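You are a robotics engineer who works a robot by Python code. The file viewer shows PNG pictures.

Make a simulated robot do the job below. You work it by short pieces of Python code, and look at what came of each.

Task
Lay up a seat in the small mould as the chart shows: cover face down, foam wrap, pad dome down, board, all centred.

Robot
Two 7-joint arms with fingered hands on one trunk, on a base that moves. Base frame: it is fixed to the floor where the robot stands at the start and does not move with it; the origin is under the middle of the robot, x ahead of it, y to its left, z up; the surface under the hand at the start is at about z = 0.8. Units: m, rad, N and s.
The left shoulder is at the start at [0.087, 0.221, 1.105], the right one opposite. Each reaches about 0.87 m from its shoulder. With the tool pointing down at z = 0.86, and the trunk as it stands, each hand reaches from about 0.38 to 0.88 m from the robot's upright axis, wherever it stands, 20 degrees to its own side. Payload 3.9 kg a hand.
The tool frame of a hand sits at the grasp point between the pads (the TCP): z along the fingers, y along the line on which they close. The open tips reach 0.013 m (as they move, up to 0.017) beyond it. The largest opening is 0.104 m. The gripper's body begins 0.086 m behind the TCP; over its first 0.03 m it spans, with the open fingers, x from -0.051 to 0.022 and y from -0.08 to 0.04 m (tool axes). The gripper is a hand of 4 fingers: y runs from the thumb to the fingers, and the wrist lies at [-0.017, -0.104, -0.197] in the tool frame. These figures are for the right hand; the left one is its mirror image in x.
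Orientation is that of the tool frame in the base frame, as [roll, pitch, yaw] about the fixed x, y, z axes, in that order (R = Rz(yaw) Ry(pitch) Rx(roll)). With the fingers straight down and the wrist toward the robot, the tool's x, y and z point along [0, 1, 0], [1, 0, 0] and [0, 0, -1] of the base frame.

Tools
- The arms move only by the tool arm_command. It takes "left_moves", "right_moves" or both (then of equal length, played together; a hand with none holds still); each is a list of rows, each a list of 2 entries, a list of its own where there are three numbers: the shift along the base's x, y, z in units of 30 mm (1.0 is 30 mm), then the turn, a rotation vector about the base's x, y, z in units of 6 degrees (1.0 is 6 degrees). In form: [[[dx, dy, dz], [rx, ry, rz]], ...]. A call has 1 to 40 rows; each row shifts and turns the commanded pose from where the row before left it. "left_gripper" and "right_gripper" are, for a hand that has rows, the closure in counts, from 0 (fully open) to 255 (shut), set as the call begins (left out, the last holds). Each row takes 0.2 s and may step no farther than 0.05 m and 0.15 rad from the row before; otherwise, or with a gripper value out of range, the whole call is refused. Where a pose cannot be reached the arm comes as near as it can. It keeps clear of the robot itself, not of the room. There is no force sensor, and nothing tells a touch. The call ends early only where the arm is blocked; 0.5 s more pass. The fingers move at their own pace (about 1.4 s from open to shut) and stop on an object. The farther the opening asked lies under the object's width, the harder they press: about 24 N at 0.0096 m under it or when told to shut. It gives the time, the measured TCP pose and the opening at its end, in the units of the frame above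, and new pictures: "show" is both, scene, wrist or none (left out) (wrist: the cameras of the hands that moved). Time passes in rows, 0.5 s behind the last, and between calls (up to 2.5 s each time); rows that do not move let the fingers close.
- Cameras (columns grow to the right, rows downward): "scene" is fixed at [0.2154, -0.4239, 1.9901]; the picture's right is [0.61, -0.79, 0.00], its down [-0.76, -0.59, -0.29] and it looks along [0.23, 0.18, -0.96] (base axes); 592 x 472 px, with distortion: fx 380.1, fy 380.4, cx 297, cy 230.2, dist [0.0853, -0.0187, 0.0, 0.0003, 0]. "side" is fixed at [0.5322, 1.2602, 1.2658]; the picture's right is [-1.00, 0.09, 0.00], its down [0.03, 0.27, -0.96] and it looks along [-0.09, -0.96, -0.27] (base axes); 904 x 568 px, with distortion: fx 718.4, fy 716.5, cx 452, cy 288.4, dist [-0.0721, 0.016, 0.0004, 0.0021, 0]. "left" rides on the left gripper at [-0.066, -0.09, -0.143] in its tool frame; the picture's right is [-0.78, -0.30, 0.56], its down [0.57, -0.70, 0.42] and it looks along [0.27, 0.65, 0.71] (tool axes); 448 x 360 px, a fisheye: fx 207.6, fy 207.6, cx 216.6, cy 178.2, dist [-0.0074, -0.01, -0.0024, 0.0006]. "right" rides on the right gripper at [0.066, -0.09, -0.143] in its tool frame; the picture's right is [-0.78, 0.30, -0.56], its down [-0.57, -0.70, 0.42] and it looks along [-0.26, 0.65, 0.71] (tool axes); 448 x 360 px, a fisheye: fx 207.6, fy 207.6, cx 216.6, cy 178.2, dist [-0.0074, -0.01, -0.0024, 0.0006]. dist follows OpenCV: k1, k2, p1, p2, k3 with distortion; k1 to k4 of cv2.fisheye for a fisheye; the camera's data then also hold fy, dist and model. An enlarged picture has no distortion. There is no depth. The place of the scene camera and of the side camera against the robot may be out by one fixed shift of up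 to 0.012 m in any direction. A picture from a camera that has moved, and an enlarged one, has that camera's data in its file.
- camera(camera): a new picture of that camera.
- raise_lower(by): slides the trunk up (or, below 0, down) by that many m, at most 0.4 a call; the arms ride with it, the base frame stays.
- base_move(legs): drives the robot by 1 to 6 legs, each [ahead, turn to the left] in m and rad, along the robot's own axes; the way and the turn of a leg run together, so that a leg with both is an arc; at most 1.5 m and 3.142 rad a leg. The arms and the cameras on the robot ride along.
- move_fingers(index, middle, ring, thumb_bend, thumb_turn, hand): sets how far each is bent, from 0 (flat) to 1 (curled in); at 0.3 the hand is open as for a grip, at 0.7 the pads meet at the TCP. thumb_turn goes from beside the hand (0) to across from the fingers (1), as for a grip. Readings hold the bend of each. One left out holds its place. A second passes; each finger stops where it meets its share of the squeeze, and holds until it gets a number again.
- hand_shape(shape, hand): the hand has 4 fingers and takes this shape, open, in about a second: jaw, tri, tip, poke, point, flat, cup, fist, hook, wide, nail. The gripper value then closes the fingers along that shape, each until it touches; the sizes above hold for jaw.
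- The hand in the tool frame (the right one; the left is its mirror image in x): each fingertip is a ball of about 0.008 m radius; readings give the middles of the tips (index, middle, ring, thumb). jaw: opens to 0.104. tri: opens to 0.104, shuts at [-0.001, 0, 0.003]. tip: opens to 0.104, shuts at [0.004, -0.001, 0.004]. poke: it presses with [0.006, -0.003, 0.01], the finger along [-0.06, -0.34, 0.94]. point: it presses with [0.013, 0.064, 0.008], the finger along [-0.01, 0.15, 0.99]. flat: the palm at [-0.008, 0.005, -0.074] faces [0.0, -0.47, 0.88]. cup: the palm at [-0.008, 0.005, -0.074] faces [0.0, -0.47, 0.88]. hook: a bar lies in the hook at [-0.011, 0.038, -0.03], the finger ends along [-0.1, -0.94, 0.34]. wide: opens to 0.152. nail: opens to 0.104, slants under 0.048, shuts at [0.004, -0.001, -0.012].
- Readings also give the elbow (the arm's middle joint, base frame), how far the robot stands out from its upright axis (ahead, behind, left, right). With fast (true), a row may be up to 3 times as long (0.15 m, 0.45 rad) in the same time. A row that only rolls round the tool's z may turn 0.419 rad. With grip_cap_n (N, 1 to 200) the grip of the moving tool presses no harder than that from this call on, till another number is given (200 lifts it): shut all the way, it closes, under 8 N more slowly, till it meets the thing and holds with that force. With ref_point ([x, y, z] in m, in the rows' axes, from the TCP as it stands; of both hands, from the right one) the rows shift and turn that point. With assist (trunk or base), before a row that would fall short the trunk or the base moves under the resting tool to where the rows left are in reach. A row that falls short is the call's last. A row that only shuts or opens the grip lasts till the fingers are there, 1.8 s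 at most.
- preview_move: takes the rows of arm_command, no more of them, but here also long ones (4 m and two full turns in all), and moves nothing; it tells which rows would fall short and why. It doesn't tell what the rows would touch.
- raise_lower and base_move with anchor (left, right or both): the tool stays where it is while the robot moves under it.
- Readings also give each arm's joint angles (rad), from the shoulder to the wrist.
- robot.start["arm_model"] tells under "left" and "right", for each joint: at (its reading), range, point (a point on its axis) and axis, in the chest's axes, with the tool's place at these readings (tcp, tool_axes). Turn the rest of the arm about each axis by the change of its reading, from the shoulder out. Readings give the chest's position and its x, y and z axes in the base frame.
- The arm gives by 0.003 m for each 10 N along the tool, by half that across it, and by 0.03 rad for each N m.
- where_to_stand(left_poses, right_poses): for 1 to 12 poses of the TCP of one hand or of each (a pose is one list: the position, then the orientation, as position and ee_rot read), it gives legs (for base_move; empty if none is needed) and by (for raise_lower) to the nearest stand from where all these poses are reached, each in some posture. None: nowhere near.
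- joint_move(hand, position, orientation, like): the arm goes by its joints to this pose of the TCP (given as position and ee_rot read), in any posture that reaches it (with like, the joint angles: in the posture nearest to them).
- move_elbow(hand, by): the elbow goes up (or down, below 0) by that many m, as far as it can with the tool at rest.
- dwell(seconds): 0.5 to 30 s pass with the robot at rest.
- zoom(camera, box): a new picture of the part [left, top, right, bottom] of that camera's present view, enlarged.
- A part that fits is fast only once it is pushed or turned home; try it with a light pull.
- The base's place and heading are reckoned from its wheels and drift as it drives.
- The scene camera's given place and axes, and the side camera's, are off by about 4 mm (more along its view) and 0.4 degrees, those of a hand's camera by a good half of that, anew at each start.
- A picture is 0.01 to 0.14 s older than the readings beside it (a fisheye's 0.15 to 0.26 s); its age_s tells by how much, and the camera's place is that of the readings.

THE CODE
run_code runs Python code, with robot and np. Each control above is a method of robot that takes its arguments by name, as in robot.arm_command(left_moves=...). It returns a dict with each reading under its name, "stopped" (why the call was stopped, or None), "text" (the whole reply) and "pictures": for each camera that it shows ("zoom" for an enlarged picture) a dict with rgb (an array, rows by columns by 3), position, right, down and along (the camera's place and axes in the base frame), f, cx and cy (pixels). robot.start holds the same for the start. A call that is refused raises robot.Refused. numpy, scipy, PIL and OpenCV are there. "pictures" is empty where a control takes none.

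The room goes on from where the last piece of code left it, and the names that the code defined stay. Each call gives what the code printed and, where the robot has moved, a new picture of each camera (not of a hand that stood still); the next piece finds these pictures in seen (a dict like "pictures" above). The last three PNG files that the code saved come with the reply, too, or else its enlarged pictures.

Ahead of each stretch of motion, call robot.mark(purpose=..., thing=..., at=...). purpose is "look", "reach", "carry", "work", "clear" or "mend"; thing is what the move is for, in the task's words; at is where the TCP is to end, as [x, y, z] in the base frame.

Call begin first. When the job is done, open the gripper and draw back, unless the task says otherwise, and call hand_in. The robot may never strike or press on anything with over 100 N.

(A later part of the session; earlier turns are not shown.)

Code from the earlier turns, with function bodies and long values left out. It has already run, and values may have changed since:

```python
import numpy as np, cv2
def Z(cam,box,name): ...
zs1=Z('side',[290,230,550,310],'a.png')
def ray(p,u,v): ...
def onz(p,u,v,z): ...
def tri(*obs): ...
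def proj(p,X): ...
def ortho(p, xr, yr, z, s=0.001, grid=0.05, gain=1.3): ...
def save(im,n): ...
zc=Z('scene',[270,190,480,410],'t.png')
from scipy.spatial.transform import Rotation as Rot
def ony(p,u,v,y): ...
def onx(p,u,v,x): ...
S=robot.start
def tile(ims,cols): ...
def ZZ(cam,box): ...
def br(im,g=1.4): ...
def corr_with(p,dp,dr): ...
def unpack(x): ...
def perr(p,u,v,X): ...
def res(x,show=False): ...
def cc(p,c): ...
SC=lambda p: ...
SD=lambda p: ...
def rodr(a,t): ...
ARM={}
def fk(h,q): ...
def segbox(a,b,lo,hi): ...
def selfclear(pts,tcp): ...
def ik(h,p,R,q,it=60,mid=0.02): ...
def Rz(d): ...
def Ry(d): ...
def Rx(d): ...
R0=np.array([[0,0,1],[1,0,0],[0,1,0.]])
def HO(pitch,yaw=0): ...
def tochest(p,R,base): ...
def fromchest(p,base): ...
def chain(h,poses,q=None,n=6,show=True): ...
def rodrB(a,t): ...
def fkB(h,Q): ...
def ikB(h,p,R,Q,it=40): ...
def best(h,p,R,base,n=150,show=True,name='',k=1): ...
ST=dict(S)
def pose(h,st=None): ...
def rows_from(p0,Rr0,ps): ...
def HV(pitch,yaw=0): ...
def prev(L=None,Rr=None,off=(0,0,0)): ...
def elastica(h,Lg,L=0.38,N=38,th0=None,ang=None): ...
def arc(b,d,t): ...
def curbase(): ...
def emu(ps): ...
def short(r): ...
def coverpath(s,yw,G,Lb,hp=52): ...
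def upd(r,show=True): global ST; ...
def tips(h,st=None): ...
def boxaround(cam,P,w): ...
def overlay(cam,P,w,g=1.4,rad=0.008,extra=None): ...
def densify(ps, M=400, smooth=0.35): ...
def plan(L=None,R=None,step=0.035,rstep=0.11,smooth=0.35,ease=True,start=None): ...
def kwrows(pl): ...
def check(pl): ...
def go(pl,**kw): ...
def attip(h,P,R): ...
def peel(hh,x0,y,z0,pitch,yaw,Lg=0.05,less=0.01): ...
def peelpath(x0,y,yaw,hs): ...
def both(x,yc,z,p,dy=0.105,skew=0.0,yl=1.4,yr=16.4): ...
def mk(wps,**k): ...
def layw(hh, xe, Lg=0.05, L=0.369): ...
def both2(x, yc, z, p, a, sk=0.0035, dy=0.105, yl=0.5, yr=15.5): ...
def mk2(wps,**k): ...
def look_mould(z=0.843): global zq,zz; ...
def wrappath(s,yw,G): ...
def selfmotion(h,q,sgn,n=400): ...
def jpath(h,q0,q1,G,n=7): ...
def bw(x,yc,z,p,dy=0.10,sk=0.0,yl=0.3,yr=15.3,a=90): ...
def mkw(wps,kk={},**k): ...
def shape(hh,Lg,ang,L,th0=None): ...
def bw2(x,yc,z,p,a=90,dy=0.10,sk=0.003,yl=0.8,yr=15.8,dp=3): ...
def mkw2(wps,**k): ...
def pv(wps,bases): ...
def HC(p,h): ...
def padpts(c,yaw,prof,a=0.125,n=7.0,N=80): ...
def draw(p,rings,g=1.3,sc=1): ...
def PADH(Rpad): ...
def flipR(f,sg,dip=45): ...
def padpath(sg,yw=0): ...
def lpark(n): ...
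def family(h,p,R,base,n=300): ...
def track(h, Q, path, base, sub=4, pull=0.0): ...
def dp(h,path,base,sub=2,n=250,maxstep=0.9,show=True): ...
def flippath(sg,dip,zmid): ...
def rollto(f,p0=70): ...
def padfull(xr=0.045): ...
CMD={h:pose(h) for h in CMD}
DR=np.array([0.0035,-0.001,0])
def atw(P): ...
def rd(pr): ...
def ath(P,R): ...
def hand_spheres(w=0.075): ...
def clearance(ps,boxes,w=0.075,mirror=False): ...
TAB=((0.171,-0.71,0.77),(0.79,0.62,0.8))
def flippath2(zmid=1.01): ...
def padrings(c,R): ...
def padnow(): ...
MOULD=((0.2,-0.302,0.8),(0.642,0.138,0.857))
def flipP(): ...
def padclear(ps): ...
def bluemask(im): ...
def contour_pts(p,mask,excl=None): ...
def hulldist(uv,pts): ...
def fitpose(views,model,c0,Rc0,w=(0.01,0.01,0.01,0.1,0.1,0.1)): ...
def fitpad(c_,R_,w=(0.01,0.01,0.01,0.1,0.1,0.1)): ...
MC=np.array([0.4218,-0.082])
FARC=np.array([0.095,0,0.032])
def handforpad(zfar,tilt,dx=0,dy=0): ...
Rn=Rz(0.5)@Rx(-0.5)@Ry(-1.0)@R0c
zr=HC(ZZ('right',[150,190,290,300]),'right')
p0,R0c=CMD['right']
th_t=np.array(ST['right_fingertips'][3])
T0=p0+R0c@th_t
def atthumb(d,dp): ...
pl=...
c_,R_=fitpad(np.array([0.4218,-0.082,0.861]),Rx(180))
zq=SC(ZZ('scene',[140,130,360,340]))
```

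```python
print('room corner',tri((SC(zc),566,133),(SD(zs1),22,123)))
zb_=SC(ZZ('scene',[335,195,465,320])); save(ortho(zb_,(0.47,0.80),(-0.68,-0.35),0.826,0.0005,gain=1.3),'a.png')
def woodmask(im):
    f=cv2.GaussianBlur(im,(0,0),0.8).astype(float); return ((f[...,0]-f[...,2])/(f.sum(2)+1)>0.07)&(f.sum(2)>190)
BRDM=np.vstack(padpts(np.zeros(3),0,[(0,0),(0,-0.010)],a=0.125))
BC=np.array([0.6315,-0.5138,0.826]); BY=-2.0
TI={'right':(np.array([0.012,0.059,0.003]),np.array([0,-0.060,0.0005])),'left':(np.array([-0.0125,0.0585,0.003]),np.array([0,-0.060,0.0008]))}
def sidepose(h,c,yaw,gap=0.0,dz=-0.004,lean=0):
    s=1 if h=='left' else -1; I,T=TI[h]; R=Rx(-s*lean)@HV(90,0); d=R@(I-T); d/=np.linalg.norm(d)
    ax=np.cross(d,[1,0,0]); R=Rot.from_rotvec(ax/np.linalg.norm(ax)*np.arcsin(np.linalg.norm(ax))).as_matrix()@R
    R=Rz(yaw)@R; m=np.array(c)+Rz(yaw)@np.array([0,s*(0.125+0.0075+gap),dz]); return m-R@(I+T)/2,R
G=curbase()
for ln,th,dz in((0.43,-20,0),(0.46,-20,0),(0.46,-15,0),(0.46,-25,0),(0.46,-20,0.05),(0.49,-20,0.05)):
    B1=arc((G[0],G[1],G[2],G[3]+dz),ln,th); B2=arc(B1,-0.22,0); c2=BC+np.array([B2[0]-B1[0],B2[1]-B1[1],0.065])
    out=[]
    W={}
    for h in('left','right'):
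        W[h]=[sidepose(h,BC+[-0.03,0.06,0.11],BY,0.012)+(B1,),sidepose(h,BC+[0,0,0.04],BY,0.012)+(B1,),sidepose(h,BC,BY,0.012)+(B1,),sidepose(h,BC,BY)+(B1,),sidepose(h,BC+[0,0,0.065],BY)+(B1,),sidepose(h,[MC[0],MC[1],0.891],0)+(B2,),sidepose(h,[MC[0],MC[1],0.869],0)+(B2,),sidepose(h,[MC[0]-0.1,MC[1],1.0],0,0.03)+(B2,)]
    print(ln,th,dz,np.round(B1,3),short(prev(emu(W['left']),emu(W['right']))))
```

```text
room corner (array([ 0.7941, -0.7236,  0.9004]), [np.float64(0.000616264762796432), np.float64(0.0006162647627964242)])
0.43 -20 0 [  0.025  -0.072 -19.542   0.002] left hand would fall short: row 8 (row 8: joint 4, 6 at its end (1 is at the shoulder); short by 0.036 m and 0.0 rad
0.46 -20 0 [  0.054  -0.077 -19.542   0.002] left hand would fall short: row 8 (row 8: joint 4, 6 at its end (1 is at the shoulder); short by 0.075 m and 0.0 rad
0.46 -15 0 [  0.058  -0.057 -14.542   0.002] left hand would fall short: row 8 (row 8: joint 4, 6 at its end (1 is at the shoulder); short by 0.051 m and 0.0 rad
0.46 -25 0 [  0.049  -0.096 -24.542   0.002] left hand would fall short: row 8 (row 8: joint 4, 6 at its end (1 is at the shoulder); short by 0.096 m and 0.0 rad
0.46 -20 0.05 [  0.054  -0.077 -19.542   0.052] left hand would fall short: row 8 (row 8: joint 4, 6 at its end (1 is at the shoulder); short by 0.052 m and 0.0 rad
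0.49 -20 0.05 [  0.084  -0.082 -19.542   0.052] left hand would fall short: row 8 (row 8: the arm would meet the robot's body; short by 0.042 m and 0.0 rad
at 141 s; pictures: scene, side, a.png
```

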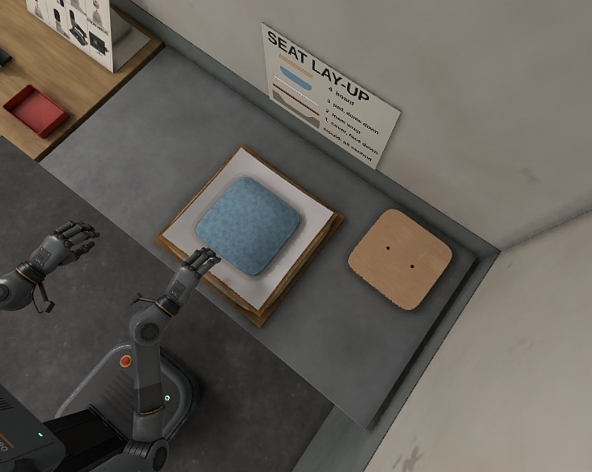

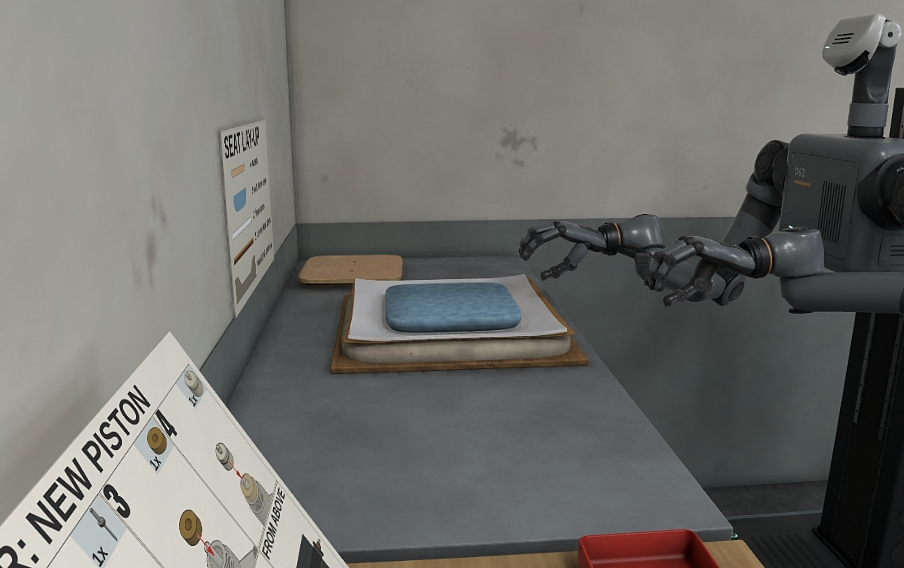

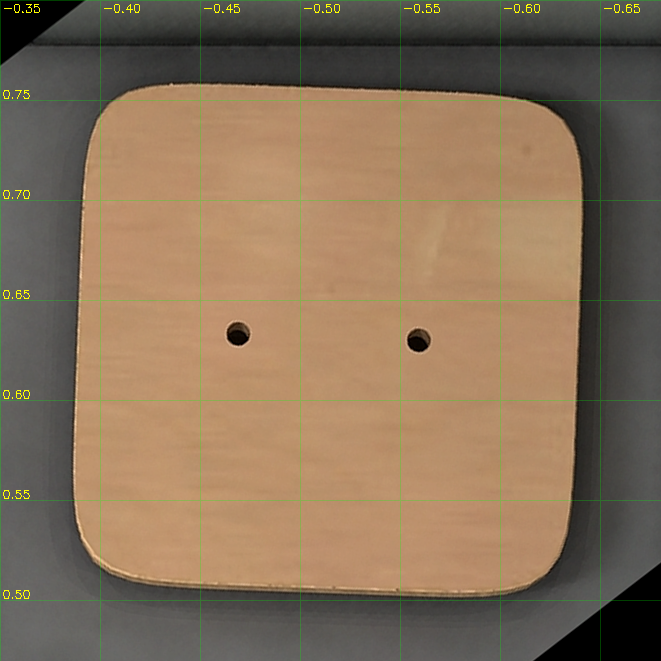

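```python
WALL=((-1,-0.9,0),(1,-0.7236,2)); BACK=((0.794,-1,0),(1,1,2))
FR=np.array([-0.011,0.059,0.0025])
def rightpose(c,yaw,gap=0.0,dz=-0.005,p=108,fr=None):
    fr=FR if fr is None else fr
    R=Rz(yaw-90)@Ry(p)@R0@Ry(-3.5)
    m=np.array(c)+Rz(yaw)@np.array([0,-(0.125+0.0075+gap),dz]); return m-R@fr,R
p_,R_2=rightpose(BC,BY); print(np.array([p_+R_2@np.array(t) for t in S['right_fingertips']]),p_+R_2@np.array([-0.017,-0.104,-0.197]))
def bothb(c,yaw,gl,gr,p=108): return {'left':sidepose('left',c,yaw,gl),'right':rightpose(c,yaw,gr,p=p)}
def boardseq(B1,B2,p=108):
    seq=[(bothb(BC+[-0.03,0.06,0.11],BY,0.012,0.012,p),B1),(bothb(BC+[0,0,0.04],BY,0.012,0.012,p),B1),(bothb(BC,BY,0.012,0.012,p),B1),(bothb(BC+[0,0,0.065],BY,0,0,p),B1),(bothb([MC[0],MC[1],0.891],0,0,0,p),B2),(bothb([MC[0],MC[1],0.869],0,0,0,p),B2),(bothb([MC[0],MC[1],0.98],0,0.03,0.03,p),B2)]
    return {h:[w[h]+(b,) for w,b in seq] for h in('left','right')}
for ln,th,dz,p in((0.46,-20,0,108),(0.46,-15,0,108),(0.49,-15,0,108),(0.49,-20,0,108),(0.46,-15,0,102),(0.49,-12,0,108)):
    B1=arc((G[0],G[1],G[2],G[3]+dz),ln,th); B2=arc(B1,-0.24,0); W=boardseq(B1,B2,p)
    print(ln,th,dz,p,np.round(B1,3),short(prev(emu(W['left']),emu(W['right']))))
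```

```text
[[ 0.6498 -0.6464  0.8194]
 [ 0.6269 -0.6471  0.8197]
 [ 0.6034 -0.647   0.8243]
 [ 0.6415 -0.5341  0.8594]] [ 0.6363 -0.5531  1.0611]
0.46 -20 0 108 [  0.054  -0.077 -19.542   0.002] left hand would fall short: row 1, 2, 3, 4 (row 1: the arm would meet the other arm; short by 0.022 m and 0.07 rad
0.46 -15 0 108 [  0.058  -0.057 -14.542   0.002] left hand would fall short: row 1, 2, 3, 4 (row 1: the arm would meet the other arm; short by 0.038 m and 0.105 rad
0.49 -15 0 108 [  0.088  -0.061 -14.542   0.002] left hand would fall short: row 1, 2, 3, 4 (row 1: the arm would meet the other arm; short by 0.041 m and 0.105 rad
0.49 -20 0 108 [  0.084  -0.082 -19.542   0.002] left hand would fall short: row 1 (row 1: the arm would meet the other arm; short by 0.031 m and 0.105 rad
0.46 -15 0 102 [  0.058  -0.057 -14.542   0.002] left hand would fall short: row 1, 2, 3, 4 (row 1: the arm would meet the other arm; short by 0.039 m and 0.105 rad
0.49 -12 0 108 [  0.09   -0.048 -11.542   0.002] left hand would fall short: row 1, 2, 3, 4 (row 1: the arm would meet the other arm; short by 0.045 m and 0.105 rad
at 141 s; pictures: scene, side
```

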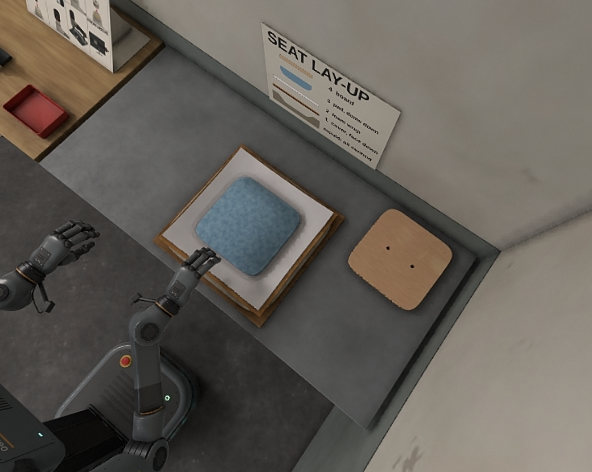

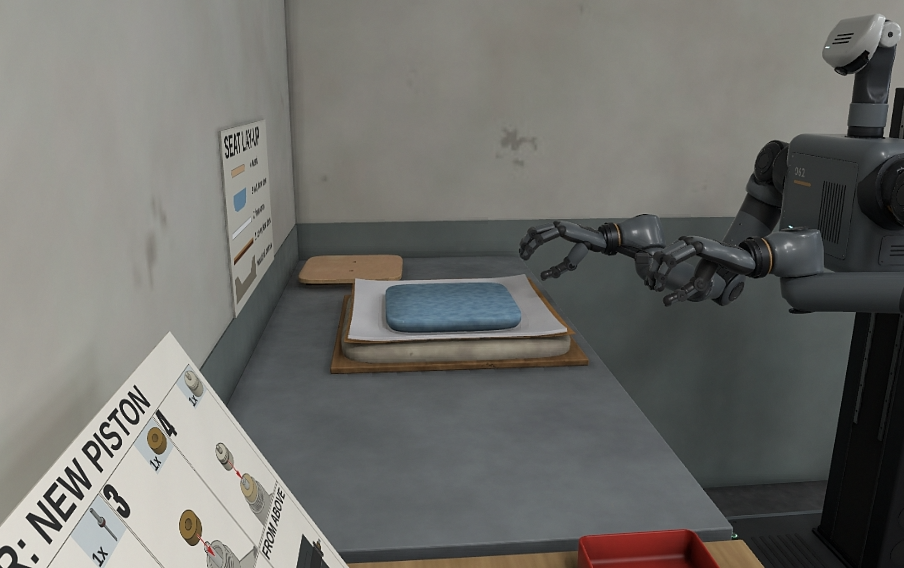

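```python
def rightpose(c,yaw,gap=0.0,dz=-0.005,p=108,fr=None):
    fr=FR if fr is None else fr
    R=Rz(yaw-90)@Ry(p)@R0@Ry(3.5)
    m=np.array(c)+Rz(yaw)@np.array([0,-(0.125+0.0075+gap),dz]); return m-R@fr,R
p_,R_2=rightpose(BC,BY); print(np.array([p_+R_2@np.array(t) for t in S['right_fingertips']]))
p_,R_2=sidepose('left',BC,BY,0,lean=25); print(np.array([p_+R_2@np.array(t) for t in S['left_fingertips']]),p_+R_2@np.array([0.017,-0.104,-0.197]))
def bothb(c,yaw,gl,gr,p=108,lean=25): return {'left':sidepose('left',c,yaw,gl,dz=-0.005,lean=lean),'right':rightpose(c,yaw,gr,p=p)}
def boardseq(B1,B2,p=108,lean=25):
    f=lambda c,y,a,b:bothb(c,y,a,b,p,lean)
    seq=[(f(BC+[-0.03,0.06,0.11],BY,0.012,0.012),B1),(f(BC+[0,0,0.04],BY,0.012,0.012),B1),(f(BC,BY,0.012,0.012),B1),(f(BC,BY,0,0),B1),(f(BC+[0,0,0.065],BY,0,0),B1),(f([MC[0],MC[1],0.891],0,0,0),B2),(f([MC[0],MC[1],0.869],0,0,0),B2),(f([MC[0],MC[1],0.98],0,0.03,0.03),B2)]
    return {h:[w[h]+(b,) for w,b in seq] for h in('left','right')}
for ln,th,dz,p,lean in((0.46,-20,0,108,15),(0.46,-20,0,108,25),(0.46,-15,0,108,25),(0.44,-15,0,108,25),(0.44,-10,0,108,25),(0.46,-10,0,108,25),(0.46,-5,0,108,25),(0.46,0,0,108,25),(0.49,0,0,108,30)):
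    B1=arc((G[0],G[1],G[2],G[3]+dz),ln,th); B2=arc(B1,-0.24,0); W=boardseq(B1,B2,p,lean)
    print(ln,th,dz,p,lean,np.round(B1,3),short(prev(emu(W['left']),emu(W['right']))))
```

```text
[[ 0.6498 -0.6473  0.8221]
 [ 0.627  -0.6471  0.8197]
 [ 0.6032 -0.6461  0.8216]
 [ 0.6412 -0.5345  0.8606]]
[[ 0.6953 -0.3835  0.8221]
 [ 0.6957 -0.3624  0.8111]
 [ 0.6941 -0.3396  0.8039]
 [ 0.5766 -0.3795  0.8221]] [ 0.5307 -0.2834  0.9954]
0.46 -20 0 108 15 [  0.054  -0.077 -19.542   0.002] left hand would fall short: row 5 (row 5: the arm would meet the other arm; short by 0.013 m and 0.0 rad
0.46 -20 0 108 25 [  0.054  -0.077 -19.542   0.002] every row is in reach
0.46 -15 0 108 25 [  0.058  -0.057 -14.542   0.002] every row is in reach
0.44 -15 0 108 25 [  0.038  -0.055 -14.542   0.002] every row is in reach
0.44 -10 0 108 25 [ 0.041 -0.036 -9.542  0.002] every row is in reach
0.46 -10 0 108 25 [ 0.061 -0.037 -9.542  0.002] every row is in reach
0.46 -5 0 108 25 [ 0.062 -0.017 -4.542  0.002] left hand would fall short: row 4, 5, 6 (row 4: the arm would meet the robot's body; short by 0.012 m and 0.0 rad
0.46 0 0 108 25 [0.063 0.003 0.458 0.002] left hand would fall short: row 2, 3, 4, 5, 6 (row 2: the arm would meet the robot's body; short by 0.022 m and 0.0 rad
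0.49 0 0 108 30 [0.093 0.003 0.458 0.002] left hand would fall short: row 3, 4 (row 3: the arm would meet the other arm; short by 0.032 m and 0.0 rad
at 141 s; pictures: scene, side
```

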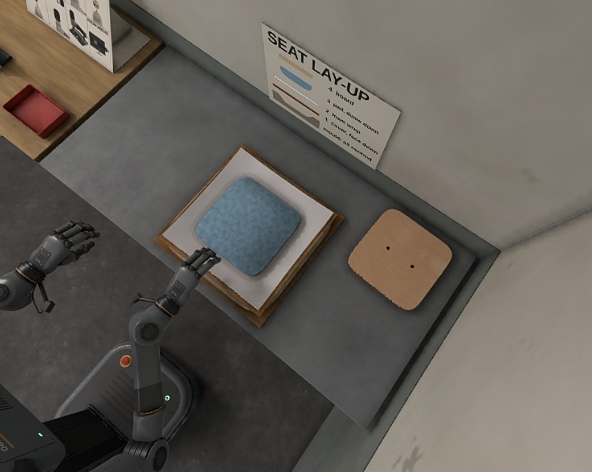

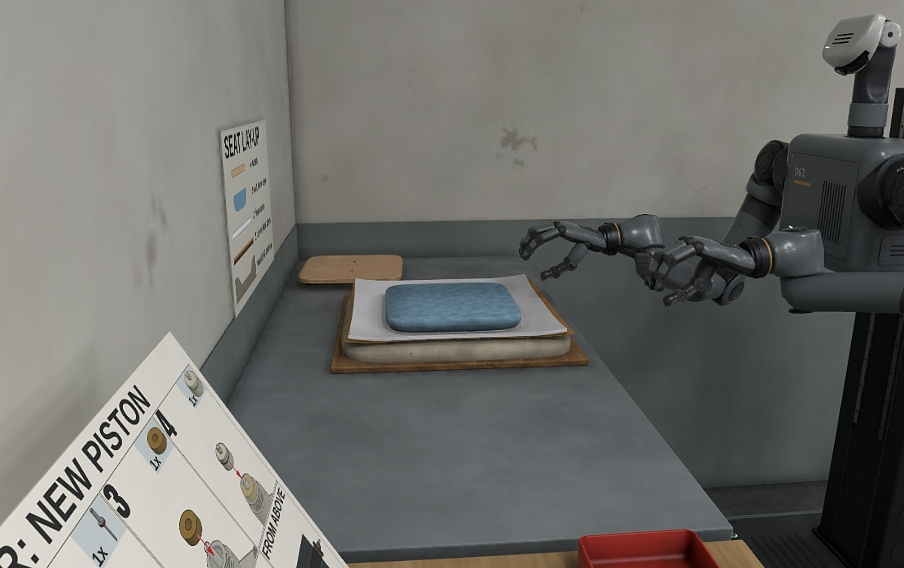

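```python
for k in ST:
    if k not in('text','pictures','arm_model'): print(k,ST[k])
a=robot.camera(camera='scene')['pictures']['scene']; b=robot.camera(camera='side')['pictures']['side']
from PIL import Image
Image.fromarray(a['rgb']).resize((1184,944),Image.LANCZOS).save('/tmp/s1.png')
Image.fromarray(b['rgb']).save('/tmp/s2.png')
print(TI,FR,TAB,MOULD,WALL,BACK)
```

```text
stopped None
time_s 141.3
left_position [0.1071, 0.2029, 0.9511]
left_ee_rot [2.352, 0.001, 1.573]
left_grip_width 0.0253
left_shape jaw
left_bend [0.61, 0.6, 0.6, 0.6, 1.0]
left_fingertips [[-0.0095, 0.0204, 0.0037], [0.0105, 0.0203, 0.0037], [0.0316, 0.0211, 0.0006], [-0.0001, -0.0219, 0.0033]]
left_joint angles [0.082, 1.436, -0.667, 2.508, -0.532, -1.054, 1.751]
left_elbow [-0.2979, 0.507, 1.0434]
right_position [0.2462, -0.0773, 0.9229]
right_ee_rot [2.315, 0.021, 1.578]
right_grip_width 0.0438
right_shape fingers
right_bend [0.48, 0.48, 0.48, 0.57, 1.0]
right_fingertips [[0.0095, 0.0354, 0.0041], [-0.0112, 0.0361, 0.0041], [-0.0332, 0.0359, 0.001], [-0.0006, -0.0219, 0.0017]]
right_joint angles [0.253, 0.237, -0.557, 1.885, -0.712, -0.857, 0.942]
right_elbow [-0.2221, -0.2713, 0.8327]
trunk travel left (down, up) [-0.553, 0.387]
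robot x, y, heading [-0.3967, -0.0031, 0.008]
stands out [0.683, 0.235, 0.576, 0.339]
chest position [-0.3972, -0.0009, 1.0992]
chest axes [[1.0, 0.008, -0.0001], [-0.008, 1.0, -0.0001], [0.0001, 0.0001, 1.0]]
left joints allow a turn about the tool's z of [0.873, -1.745]
right joints allow a turn about the tool's z of [0.524, -5.585]
{'right': (array([0.012, 0.059, 0.003]), array([ 0.    , -0.06  ,  0.0005])), 'left': (array([-0.0125,  0.0585,  0.003 ]), array([ 0.    , -0.06  ,  0.0008]))} [-0.011   0.059   0.0025] ((0.171, -0.71, 0.77), (0.79, 0.62, 0.8)) ((0.2, -0.302, 0.8), (0.642, 0.138, 0.857)) ((-1, -0.9, 0), (1, -0.7236, 2)) ((0.794, -1, 0), (1, 1, 2))
at 141 s; pictures: s1.png, s2.png
```

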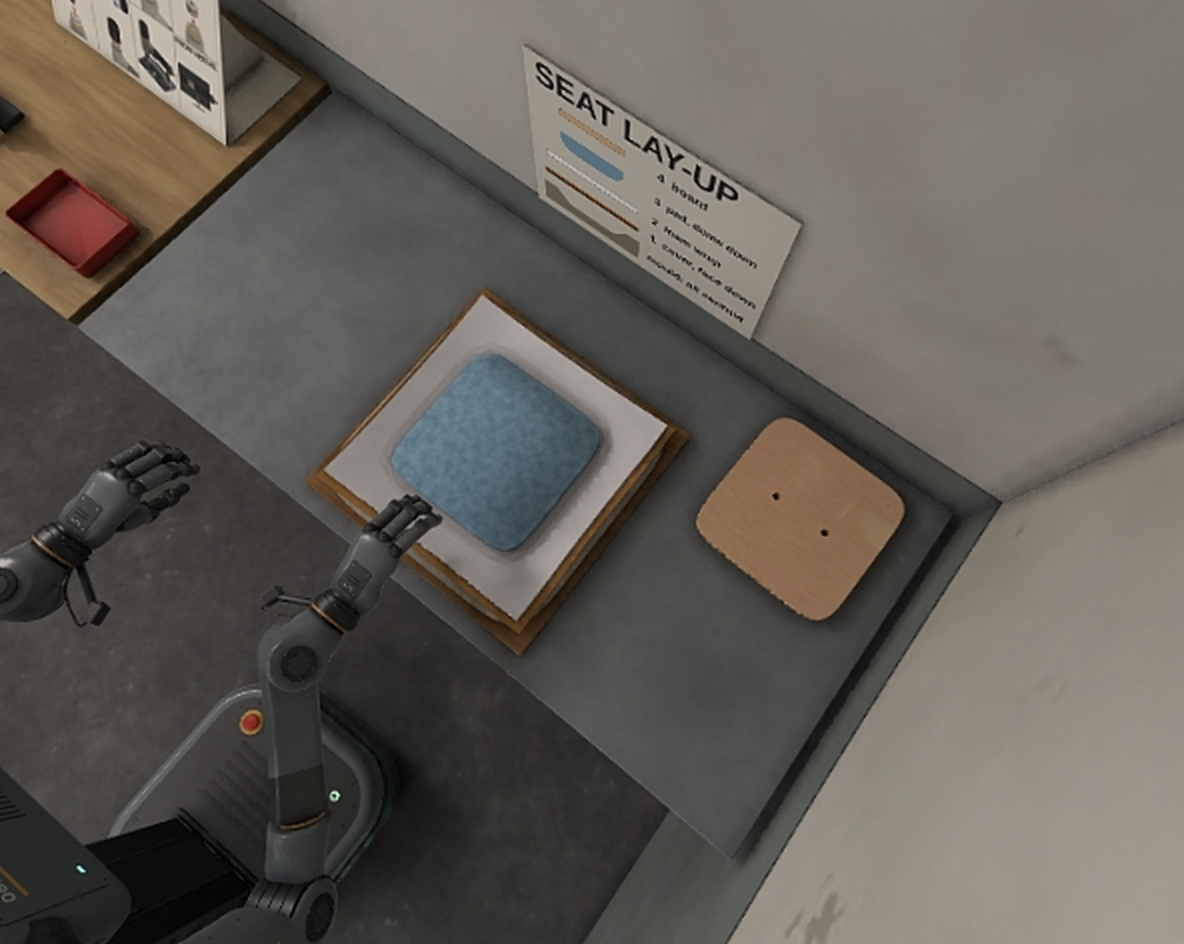

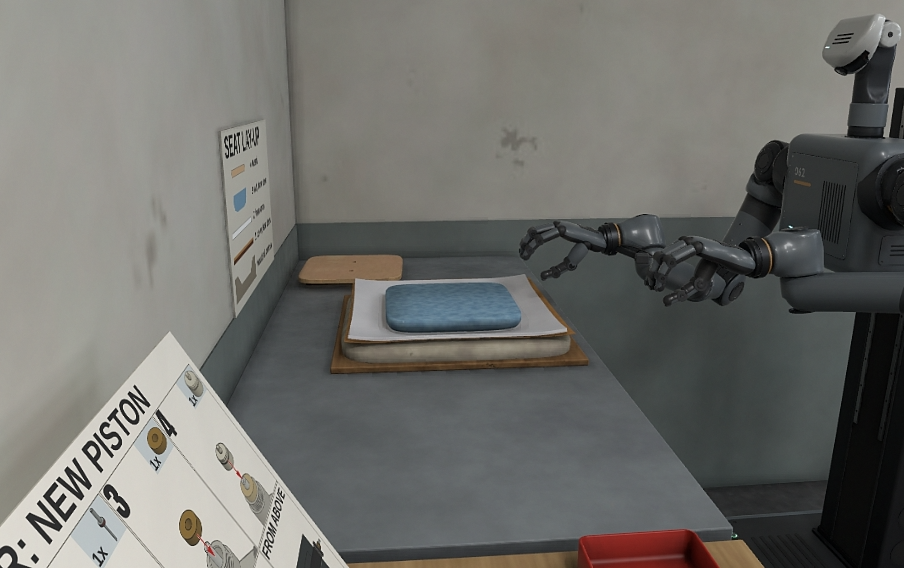

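```python
B0=curbase(); print(B0)
B1=arc(B0,0.45,-15); B2=arc(B1,-0.24,0); print(B1,B2)
sq=boardseq(B1,B2)
E={h:emu([(p-DR,R,b) for p,R,b in sq[h]]) for h in sq}
for h in E:
    for p,R in E[h]: print(h,np.round(p,3),np.round(np.degrees(Rot.from_matrix(R).as_euler('xyz')),0))
r=prev(E['left'],E['right']); print(r['text'])
```

```text
(-0.3972, -0.0009, np.float64(0.4583564580004315), 0.0019000000000000128)
(np.float64(0.04813147140290136), np.float64(-0.05590841273384088), np.float64(-14.54164354199957), 0.0019000000000000128) (np.float64(-0.18418022561770697), np.float64(0.004351652213062954), np.float64(-14.54164354199957), 0.0019000000000000128)
left [ 0.203 -0.095  0.93 ] [-178.   25.  110.]
left [ 0.247 -0.145  0.86 ] [-178.   25.  110.]
left [ 0.247 -0.145  0.82 ] [-178.   25.  110.]
left [ 0.25  -0.157  0.82 ] [-178.   25.  110.]
left [ 0.25  -0.157  0.885] [-178.   25.  110.]
left [0.171 0.207 0.885] [-178.   25.  112.]
left [0.171 0.207 0.863] [-178.   25.  112.]
left [0.163 0.236 0.974] [-178.   25.  112.]
right [ 0.267 -0.327  0.952] [-162.   -3.   12.]
right [ 0.312 -0.377  0.882] [-162.   -3.   12.]
right [ 0.312 -0.377  0.842] [-162.   -3.   12.]
right [ 0.309 -0.365  0.842] [-162.   -3.   12.]
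right [ 0.309 -0.365  0.907] [-162.   -3.   12.]
right [0.237 0.001 0.907] [-162.   -3.   14.]
right [0.237 0.001 0.885] [-162.   -3.   14.]
right [ 0.245 -0.028  0.996] [-162.   -3.   14.]
every row is in reach
left fingertips at the last pose, as now bent (base frame): [[0.185, 0.232, 0.973], [0.178, 0.249, 0.965], [0.172, 0.267, 0.959], [0.143, 0.225, 0.972]]
right fingertips at the last pose, as now bent (base frame): [[0.264, -0.057, 0.983], [0.243, -0.062, 0.982], [0.222, -0.068, 0.983], [0.24, -0.006, 1.002]]
at 141 s; pictures: scene, side
```

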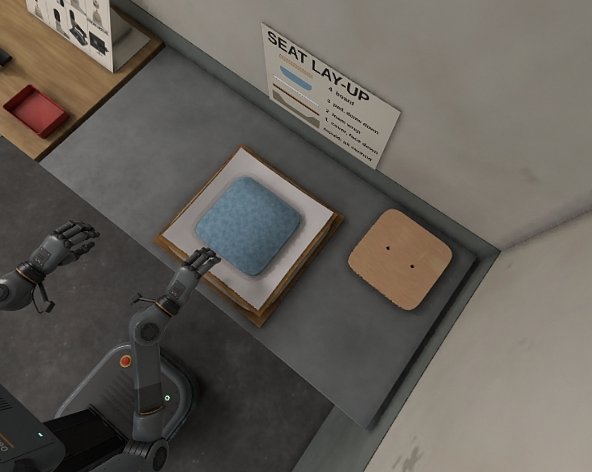

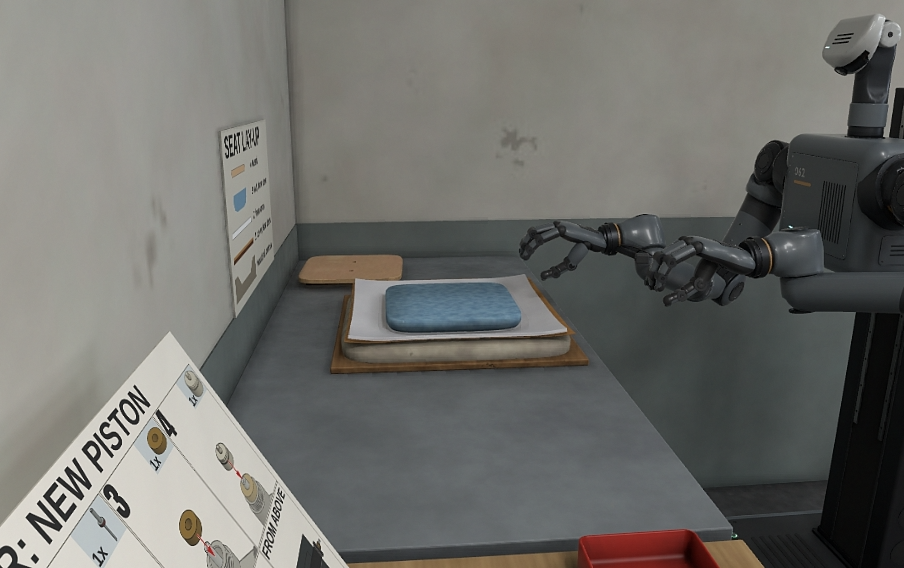

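```python
CMD={h:pose(h) for h in CMD}
pl=plan(L=[(E['left'][0][0]+DR,E['left'][0][1])],R=[(E['right'][0][0]+DR,E['right'][0][1])],step=0.04,rstep=0.13)
ok=check(pl)
print(clearance(pl['right'],[TAB,MOULD,WALL,BACK],w=0.104)); print(clearance(pl['left'],[TAB,MOULD,WALL,BACK],w=0.104,mirror=True))
if ok:
    robot.mark(purpose='reach',thing='board',at=[0.63,-0.585,0.84])
    r=go(pl,left_gripper=0,right_gripper=80)
    for k in ['left_joint angles','right_joint angles','left_elbow','right_elbow','right_grip_width','right_bend','right_shape','right_fingertips','left_fingertips','stands out','chest position']: print(k,ST[k])
```

```text
15 rows: every row is in reach
[0.012 0.018 0.023 0.029 0.035 0.042 0.049 0.056 0.063 0.068 0.07  0.074
 0.081 0.091 0.097]
[0.134 0.123 0.116 0.108 0.099 0.093 0.088 0.082 0.076 0.071 0.065 0.059
 0.053 0.047 0.044]
t 144.7 stopped None base [-0.3968, -0.0031, 0.006] chest [-0.3966, -0.0002, 1.1004]
  left [0.2022, -0.0967, 0.932] [-3.108, 0.433, 1.911] w 0.1013 bend [0.31, 0.3, 0.3, 0.32, 0.98] q [ 0.92  0.26 -0.84  1.76  0.31 -1.61  1.64] elb [-0.073, 0.2365, 0.9474]
  right [0.2668, -0.3248, 0.9521] [-2.824, -0.056, 0.209] w 0.0951 bend [0.32, 0.3, 0.3, 0.36, 0.98] q [ 1.03  0.11  0.36  1.18 -0.45 -2.01  1.11] elb [-0.0472, -0.2144, 0.9827]
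  left err mm [-0.5 -1.9  1.9] deg [ 0.   0.2 -0.2]
  right err mm [-0.5  1.8 -0.1] deg [0.1 0.2 0.1]
left_joint angles [0.918, 0.26, -0.841, 1.761, 0.312, -1.607, 1.637]
right_joint angles [1.035, 0.113, 0.361, 1.183, -0.454, -2.007, 1.108]
left_elbow [-0.073, 0.2365, 0.9474]
right_elbow [-0.0472, -0.2144, 0.9827]
right_grip_width 0.0951
right_bend [0.32, 0.3, 0.3, 0.36, 0.98]
right_shape wide
right_fingertips [[0.0116, 0.0553, 0.0045], [-0.0105, 0.0595, 0.0045], [-0.0348, 0.0596, 0.0002], [-0.0006, -0.0607, 0.0004]]
left_fingertips [[-0.0117, 0.0569, 0.0033], [0.0105, 0.06, 0.0039], [0.0353, 0.0602, -0.0007], [-0.0002, -0.0598, 0.001]]
stands out [0.724, 0.235, 0.303, 0.418]
chest position [-0.3966, -0.0002, 1.1004]
at 145 s; pictures: scene, right, left, side
```

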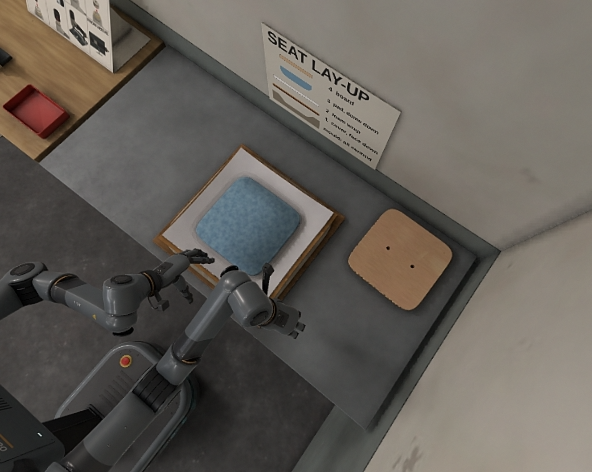

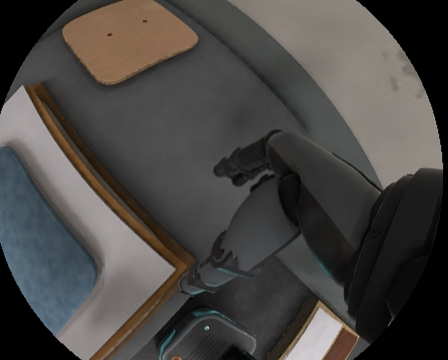

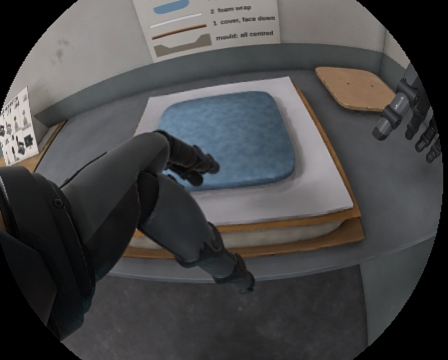

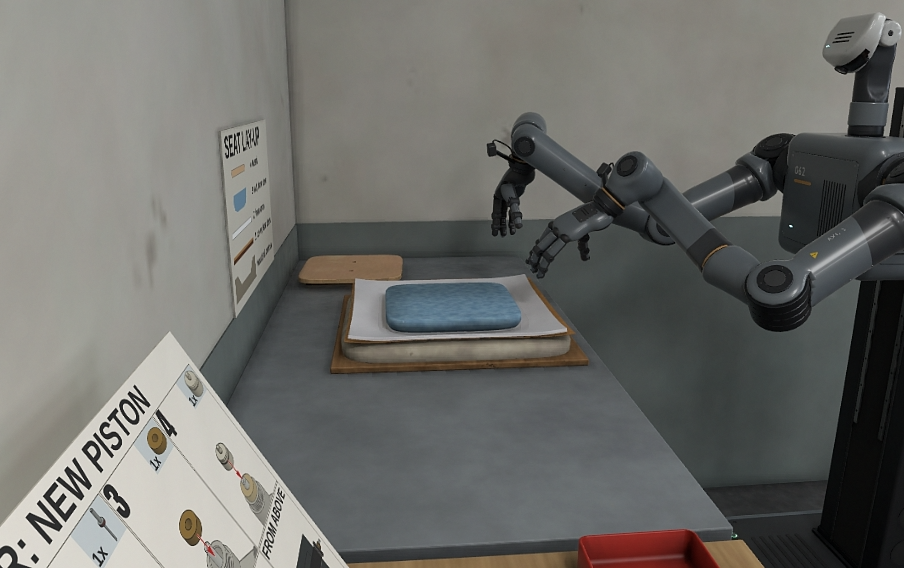

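```python
for h in('left','right'):
    q=np.array(ST[h+'_joint angles']); print(h,ARM[h]['lim'].T)
    for sg in(1,-1):
        o=selfmotion(h,q,sg)
        for qq,e in o[::6]+[o[-1]]: print('  ',sg,np.round(qq,2),np.round(fromchest(e,B1),3))
```

```text
left [[-1.1519 -0.4014 -2.5656  0.0349 -2.8623 -2.0071 -3.002 ]
 [ 2.9671  2.5656  2.5656  2.5133  2.8623  2.0071  3.002 ]]
   1 [ 0.93  0.27 -0.85  1.76  0.33 -1.6   1.65] [0.424 0.09  0.945]
   1 [ 0.99  0.35 -0.93  1.78  0.41 -1.57  1.74] [0.439 0.103 0.966]
   1 [ 1.07  0.43 -1.    1.8   0.5  -1.53  1.82] [0.452 0.115 0.989]
   1 [ 1.15  0.5  -1.09  1.82  0.57 -1.48  1.9 ] [0.463 0.124 1.014]
   1 [ 1.23  0.56 -1.17  1.83  0.64 -1.42  1.97] [0.471 0.131 1.041]
   1 [ 1.32  0.61 -1.27  1.85  0.71 -1.36  2.04] [0.477 0.136 1.069]
   1 [ 1.42  0.65 -1.36  1.86  0.77 -1.3   2.11] [0.48  0.138 1.097]
   1 [ 1.52  0.67 -1.46  1.87  0.82 -1.23  2.17] [0.481 0.137 1.125]
   1 [ 1.62  0.69 -1.57  1.88  0.87 -1.16  2.23] [0.479 0.135 1.153]
   1 [ 1.72  0.7  -1.67  1.88  0.92 -1.09  2.29] [0.475 0.129 1.18 ]
   1 [ 1.83  0.69 -1.78  1.89  0.96 -1.01  2.35] [0.468 0.122 1.206]
   1 [ 1.93  0.68 -1.88  1.89  1.   -0.93  2.4 ] [0.459 0.113 1.23 ]
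   1 [ 2.03  0.65 -1.98  1.89  1.03 -0.85  2.46] [0.448 0.102 1.253]
   1 [ 2.12  0.61 -2.08  1.89  1.06 -0.76  2.52] [0.435 0.088 1.275]
   1 [ 2.21  0.56 -2.18  1.89  1.09 -0.67  2.58] [0.42  0.073 1.293]
   1 [ 2.3   0.5  -2.27  1.89  1.11 -0.58  2.65] [0.403 0.057 1.31 ]
   1 [ 2.38  0.44 -2.35  1.88  1.12 -0.49  2.73] [0.384 0.039 1.323]
   1 [ 2.45  0.37 -2.43  1.88  1.11 -0.4   2.81] [0.365 0.021 1.332]
   1 [ 2.51  0.3  -2.51  1.87  1.08 -0.31  2.91] [0.347 0.004 1.338]
   1 [ 2.55  0.24 -2.56  1.87  1.04 -0.24  3.01] [ 0.334 -0.009  1.34 ]
   -1 [ 0.91  0.25 -0.83  1.76  0.3  -1.61  1.62] [0.424 0.09  0.945]
   -1 [ 0.85  0.16 -0.76  1.74  0.21 -1.63  1.54] [0.407 0.075 0.927]
   -1 [ 0.8   0.07 -0.7   1.71  0.11 -1.65  1.45] [0.389 0.059 0.913]
   -1 [ 0.75 -0.02 -0.63  1.69  0.01 -1.65  1.36] [0.37  0.041 0.902]
   -1 [ 0.71 -0.12 -0.57  1.67 -0.08 -1.65  1.27] [0.35  0.023 0.894]
   -1 [ 0.67 -0.21 -0.51  1.65 -0.18 -1.63  1.18] [0.33  0.005 0.89 ]
   -1 [ 0.64 -0.31 -0.45  1.63 -0.28 -1.61  1.1 ] [ 0.31  -0.013  0.89 ]
   -1 [ 0.61 -0.41 -0.38  1.6  -0.38 -1.58  1.02] [ 0.29  -0.031  0.893]
   -1 [ 0.61 -0.41 -0.38  1.6  -0.38 -1.58  1.02] [ 0.29  -0.031  0.893]
right [[-1.1519 -0.4014 -2.5656  0.0349 -2.8623 -2.0071 -3.002 ]
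 [ 2.9671  2.5656  2.5656  2.5133  2.8623  2.0071  3.002 ]]
   1 [ 1.04  0.1   0.38  1.18 -0.47 -2.    1.1 ] [ 0.331 -0.351  0.979]
   1 [ 1.08  0.05  0.48  1.16 -0.59 -1.96  1.05] [ 0.337 -0.336  0.985]
   1 [ 1.12 -0.    0.58  1.15 -0.7  -1.92  1.  ] [ 0.342 -0.322  0.992]
   1 [ 1.17 -0.05  0.69  1.13 -0.82 -1.88  0.96] [ 0.347 -0.309  1.001]
   1 [ 1.22 -0.09  0.8   1.12 -0.92 -1.83  0.93] [ 0.352 -0.296  1.011]
   1 [ 1.27 -0.13  0.92  1.11 -1.03 -1.78  0.9 ] [ 0.356 -0.285  1.022]
   1 [ 1.33 -0.16  1.04  1.11 -1.13 -1.73  0.87] [ 0.359 -0.274  1.034]
   1 [ 1.39 -0.19  1.16  1.1  -1.23 -1.68  0.85] [ 0.362 -0.265  1.047]
   1 [ 1.46 -0.21  1.29  1.1  -1.33 -1.63  0.84] [ 0.364 -0.257  1.06 ]
   1 [ 1.53 -0.22  1.41  1.1  -1.42 -1.57  0.83] [ 0.366 -0.25   1.074]
   1 [ 1.6  -0.22  1.54  1.09 -1.52 -1.52  0.82] [ 0.367 -0.244  1.089]
   1 [ 1.66 -0.22  1.66  1.09 -1.61 -1.46  0.82] [ 0.367 -0.239  1.104]
   1 [ 1.73 -0.21  1.79  1.09 -1.71 -1.41  0.83] [ 0.367 -0.236  1.12 ]
   1 [ 1.8  -0.2   1.91  1.1  -1.8  -1.35  0.84] [ 0.367 -0.234  1.135]
   1 [ 1.86 -0.18  2.03  1.1  -1.9  -1.3   0.85] [ 0.365 -0.234  1.151]
   1 [ 1.92 -0.15  2.15  1.11 -2.   -1.25  0.87] [ 0.364 -0.234  1.167]
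   1 [ 1.98 -0.11  2.27  1.11 -2.11 -1.2   0.9 ] [ 0.361 -0.236  1.182]
   1 [ 2.03 -0.08  2.38  1.12 -2.22 -1.15  0.93] [ 0.358 -0.24   1.198]
   1 [ 2.08 -0.03  2.49  1.13 -2.33 -1.1   0.96] [ 0.355 -0.244  1.213]
   1 [ 2.11  0.01  2.58  1.14 -2.42 -1.06  1.  ] [ 0.351 -0.249  1.225]
   -1 [ 1.03  0.12  0.34  1.19 -0.43 -2.01  1.12] [ 0.331 -0.351  0.979]
   -1 [ 1.03  0.12  0.34  1.19 -0.43 -2.01  1.12] [ 0.331 -0.351  0.979]
at 145 s; pictures: none, as the robot has not moved
```

```python
def simseq(h,q,seq,n=12):
    q=np.array(q,float)[None]; prevp=None
    t,Rc,_,_=fk(h,q[0]); cur=(t,Rc)
    for p,R,b in seq:
        pc,Rcc=tochest(p-DR,R,b); rv=Rot.from_matrix(Rcc@cur[1].T).as_rotvec()
        for s in np.linspace(0,1,n+1)[1:]:
            q,err,pts=ikB(h,cur[0]+s*(pc-cur[0]),Rot.from_rotvec(s*rv).as_matrix()@cur[1],q,it=12)
        cur=(pc,Rcc); print('   ',np.round(q[0],2),'err %.4f'%err[0],'elbow',np.round(fromchest(pts[0,3],b),3),'wrist',np.round(fromchest(pts[0,5],b),3))
for h,ks in(('left',[0,18,30]),('right',[0,18])):
    o=selfmotion(h,np.array(ST[h+'_joint angles']),1)
    for k in ks:
        print(h,k,np.round(fromchest(o[k][1],B1),3)); simseq(h,o[k][0],sq[h])
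```

```text
left 0 [0.424 0.09  0.945]
    [ 0.93  0.28 -0.85  1.77  0.33 -1.6   1.65] err 0.0000 elbow [0.427 0.094 0.948] wrist [ 0.497 -0.211  1.104]
    [ 0.99  0.14 -0.95  1.4   0.28 -1.36  1.69] err 0.0000 elbow [0.418 0.051 0.953] wrist [ 0.527 -0.271  1.034]
    [ 0.94  0.13 -1.    1.35  0.24 -1.28  1.72] err 0.0000 elbow [0.41  0.053 0.94 ] wrist [ 0.527 -0.271  0.994]
    [ 0.97  0.1  -1.01  1.3   0.25 -1.26  1.73] err 0.0000 elbow [0.409 0.042 0.945] wrist [ 0.527 -0.283  0.994]
    [ 1.04  0.11 -0.93  1.37  0.31 -1.39  1.68] err 0.0000 elbow [0.421 0.037 0.966] wrist [ 0.527 -0.283  1.059]
    [ 0.28  0.93 -0.35  2.22  0.61 -1.32  1.33] err 0.0000 elbow [0.091 0.39  0.935] wrist [0.309 0.145 1.059]
    [ 0.25  0.91 -0.38  2.2   0.56 -1.27  1.33] err 0.0000 elbow [0.083 0.39  0.928] wrist [0.309 0.145 1.037]
    [ 0.37  1.02 -0.15  2.27  0.86 -1.47  1.29] err 0.0000 elbow [0.109 0.402 0.969] wrist [0.309 0.175 1.148]
left 18 [0.463 0.124 1.014]
    [ 1.14  0.5  -1.08  1.82  0.57 -1.48  1.9 ] err 0.0000 elbow [0.465 0.128 1.019] wrist [ 0.497 -0.211  1.104]
    [ 1.17  0.3  -1.2   1.45  0.51 -1.27  1.9 ] err 0.0000 elbow [0.452 0.07  1.006] wrist [ 0.527 -0.271  1.034]
    [ 1.13  0.28 -1.25  1.4   0.45 -1.2   1.93] err 0.0000 elbow [0.445 0.069 0.99 ] wrist [ 0.527 -0.271  0.994]
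    [ 1.15  0.24 -1.25  1.35  0.46 -1.19  1.93] err 0.0000 elbow [0.443 0.057 0.993] wrist [ 0.527 -0.283  0.994]
    [ 1.22  0.27 -1.17  1.43  0.54 -1.3   1.88] err 0.0000 elbow [0.454 0.057 1.018] wrist [ 0.527 -0.283  1.059]
    [ 0.58  1.41 -0.78  2.26  0.75 -0.98  1.69] err 0.0000 elbow [0.114 0.437 1.07 ] wrist [0.309 0.145 1.059]
    [ 0.55  1.38 -0.81  2.23  0.68 -0.96  1.7 ] err 0.0000 elbow [0.113 0.436 1.058] wrist [0.309 0.145 1.037]
    [ 0.66  1.63 -0.62  2.31  1.1  -0.98  1.58] err 0.0000 elbow [0.091 0.451 1.135] wrist [0.309 0.175 1.148]
left 30 [0.477 0.136 1.069]
    [ 1.32  0.61 -1.26  1.85  0.71 -1.36  2.04] err 0.0000 elbow [0.478 0.138 1.074] wrist [ 0.497 -0.211  1.104]
    [ 1.32  0.37 -1.37  1.48  0.64 -1.19  2.03] err 0.0000 elbow [0.467 0.074 1.047] wrist [ 0.527 -0.271  1.034]
    [ 1.27  0.34 -1.42  1.43  0.58 -1.13  2.06] err 0.0000 elbow [0.461 0.072 1.03 ] wrist [ 0.527 -0.271  0.994]
    [ 1.28  0.3  -1.42  1.38  0.59 -1.13  2.06] err 0.0000 elbow [0.458 0.059 1.03 ] wrist [ 0.527 -0.283  0.994]
    [ 1.36  0.35 -1.34  1.46  0.68 -1.22  2.01] err 0.0000 elbow [0.467 0.063 1.059] wrist [ 0.527 -0.283  1.059]
    [ 0.92  1.55 -1.18  2.27  0.74 -0.84  1.84] err 0.0000 elbow [0.121 0.434 1.125] wrist [0.309 0.145 1.059]
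    [ 0.88  1.51 -1.2   2.25  0.66 -0.82  1.87] err 0.0000 elbow [0.123 0.433 1.114] wrist [0.309 0.145 1.037]
    [ 1.06  1.74 -1.08  2.33  1.11 -0.86  1.65] err 0.0000 elbow [0.086 0.447 1.175] wrist [0.309 0.175 1.148]
right 0 [ 0.331 -0.351  0.979]
    [ 1.05  0.11  0.38  1.18 -0.47 -2.    1.1 ] err 0.0000 elbow [ 0.333 -0.349  0.982] wrist [ 0.578 -0.502  1.17 ]
    [ 1.08  0.23  0.4   0.83 -0.39 -1.72  1.15] err 0.0000 elbow [ 0.332 -0.381  1.   ] wrist [ 0.608 -0.562  1.1  ]
    [ 1.03  0.21  0.4   0.8  -0.38 -1.65  1.18] err 0.0000 elbow [ 0.325 -0.379  0.985] wrist [ 0.608 -0.562  1.06 ]
    [ 1.01  0.18  0.4   0.85 -0.4  -1.67  1.18] err 0.0000 elbow [ 0.324 -0.372  0.978] wrist [ 0.609 -0.55   1.06 ]
    [ 1.1   0.21  0.4   0.87 -0.4  -1.79  1.15] err 0.0000 elbow [ 0.336 -0.376  1.005] wrist [ 0.609 -0.55   1.125]
    [ 1.09 -0.4   0.12  1.02 -0.55 -2.01  1.65] err 0.0052 elbow [ 0.089 -0.136  0.982] wrist [ 0.404 -0.12   1.123]
    [ 1.03 -0.4   0.08  1.04 -0.54 -1.99  1.67] err 0.0000 elbow [ 0.083 -0.137  0.97 ] wrist [ 0.4   -0.119  1.103]
    [ 1.43 -0.4   0.55  0.86 -0.81 -2.01  1.49] err 0.0195 elbow [ 0.115 -0.128  1.057] wrist [ 0.42  -0.154  1.213]
right 18 [ 0.347 -0.309  1.001]
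    [ 1.17 -0.05  0.69  1.13 -0.82 -1.88  0.96] err 0.0000 elbow [ 0.349 -0.308  1.004] wrist [ 0.578 -0.502  1.17 ]
    [ 1.18  0.12  0.73  0.77 -0.72 -1.64  1.06] err 0.0000 elbow [ 0.346 -0.355  1.017] wrist [ 0.608 -0.562  1.1  ]
    [ 1.13  0.11  0.74  0.75 -0.72 -1.57  1.08] err 0.0000 elbow [ 0.341 -0.354  1.002] wrist [ 0.608 -0.562  1.06 ]
    [ 1.12  0.07  0.73  0.8  -0.73 -1.59  1.09] err 0.0000 elbow [ 0.34  -0.345  0.996] wrist [ 0.609 -0.55   1.06 ]
    [ 1.21  0.1   0.73  0.82 -0.74 -1.69  1.05] err 0.0000 elbow [ 0.35  -0.348  1.023] wrist [ 0.609 -0.55   1.125]
    [ 1.09 -0.4   0.12  1.02 -0.55 -2.01  1.65] err 0.0052 elbow [ 0.089 -0.136  0.982] wrist [ 0.404 -0.12   1.123]
    [ 1.03 -0.4   0.08  1.04 -0.54 -1.99  1.67] err 0.0000 elbow [ 0.083 -0.137  0.97 ] wrist [ 0.4   -0.119  1.103]
    [ 1.43 -0.4   0.55  0.86 -0.81 -2.01  1.49] err 0.0195 elbow [ 0.115 -0.128  1.057] wrist [ 0.42  -0.154  1.213]
at 145 s; pictures: none, as the robot has not moved
```

```python
robot.mark(purpose='reach',thing='board',at=[0.60,-0.32,0.93])
upd(robot.move_elbow(hand='left',by=0.06))
upd(robot.move_fingers(hand='left',middle=0.05,ring=0.05))
print(ST['left_fingertips'],ST['right_fingertips'])
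for h in CMD: print(h,np.round(tips(h)+DR,3))
```

```text
t 146.1 stopped None base [-0.3967, -0.0031, 0.008] chest [-0.3964, -0.0006, 1.0984]
  left [0.2021, -0.0966, 0.9317] [-3.11, 0.433, 1.911] w 0.1013 bend [0.3, 0.3, 0.3, 0.32, 0.98] q [ 1.1   0.45 -1.03  1.81  0.52 -1.52  1.84] elb [-0.0496, 0.2773, 1.0021]
  right [0.2673, -0.3253, 0.9519] [-2.827, -0.057, 0.209] w 0.0953 bend [0.32, 0.3, 0.3, 0.36, 0.98] q [ 1.04  0.12  0.36  1.18 -0.45 -2.01  1.11] elb [-0.0482, -0.2137, 0.9834]
t 147.4 stopped None base [-0.3967, -0.0031, 0.008] chest [-0.3964, -0.0006, 1.0985]
  left [0.2022, -0.0965, 0.9318] [-3.11, 0.433, 1.909] w 0.1045 bend [0.3, 0.1, 0.05, 0.22, 0.98] q [ 1.09  0.45 -1.02  1.81  0.52 -1.52  1.84] elb [-0.0477, 0.2753, 1.0007]
  right [0.2672, -0.3252, 0.9518] [-2.827, -0.057, 0.209] w 0.0954 bend [0.32, 0.3, 0.3, 0.36, 0.98] q [ 1.04  0.12  0.36  1.18 -0.45 -2.01  1.11] elb [-0.0482, -0.2137, 0.9834]
[[-0.0117, 0.0569, 0.0033], [0.011, 0.0935, -0.0091], [0.0383, 0.0912, -0.0186], [-0.0002, -0.0598, 0.001]] [[0.0119, 0.0555, 0.0035], [-0.0105, 0.0595, 0.0045], [-0.0348, 0.0596, 0.0002], [-0.0006, -0.0607, 0.0004]]
left [[ 0.263 -0.091  0.932]
 [ 0.29  -0.055  0.933]
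 [ 0.279 -0.028  0.93 ]
 [ 0.149 -0.117  0.933]]
right [[ 0.294 -0.374  0.932]
 [ 0.273 -0.382  0.929]
 [ 0.249 -0.389  0.931]
 [ 0.257 -0.27   0.97 ]]
at 147 s; pictures: scene, left, side
```

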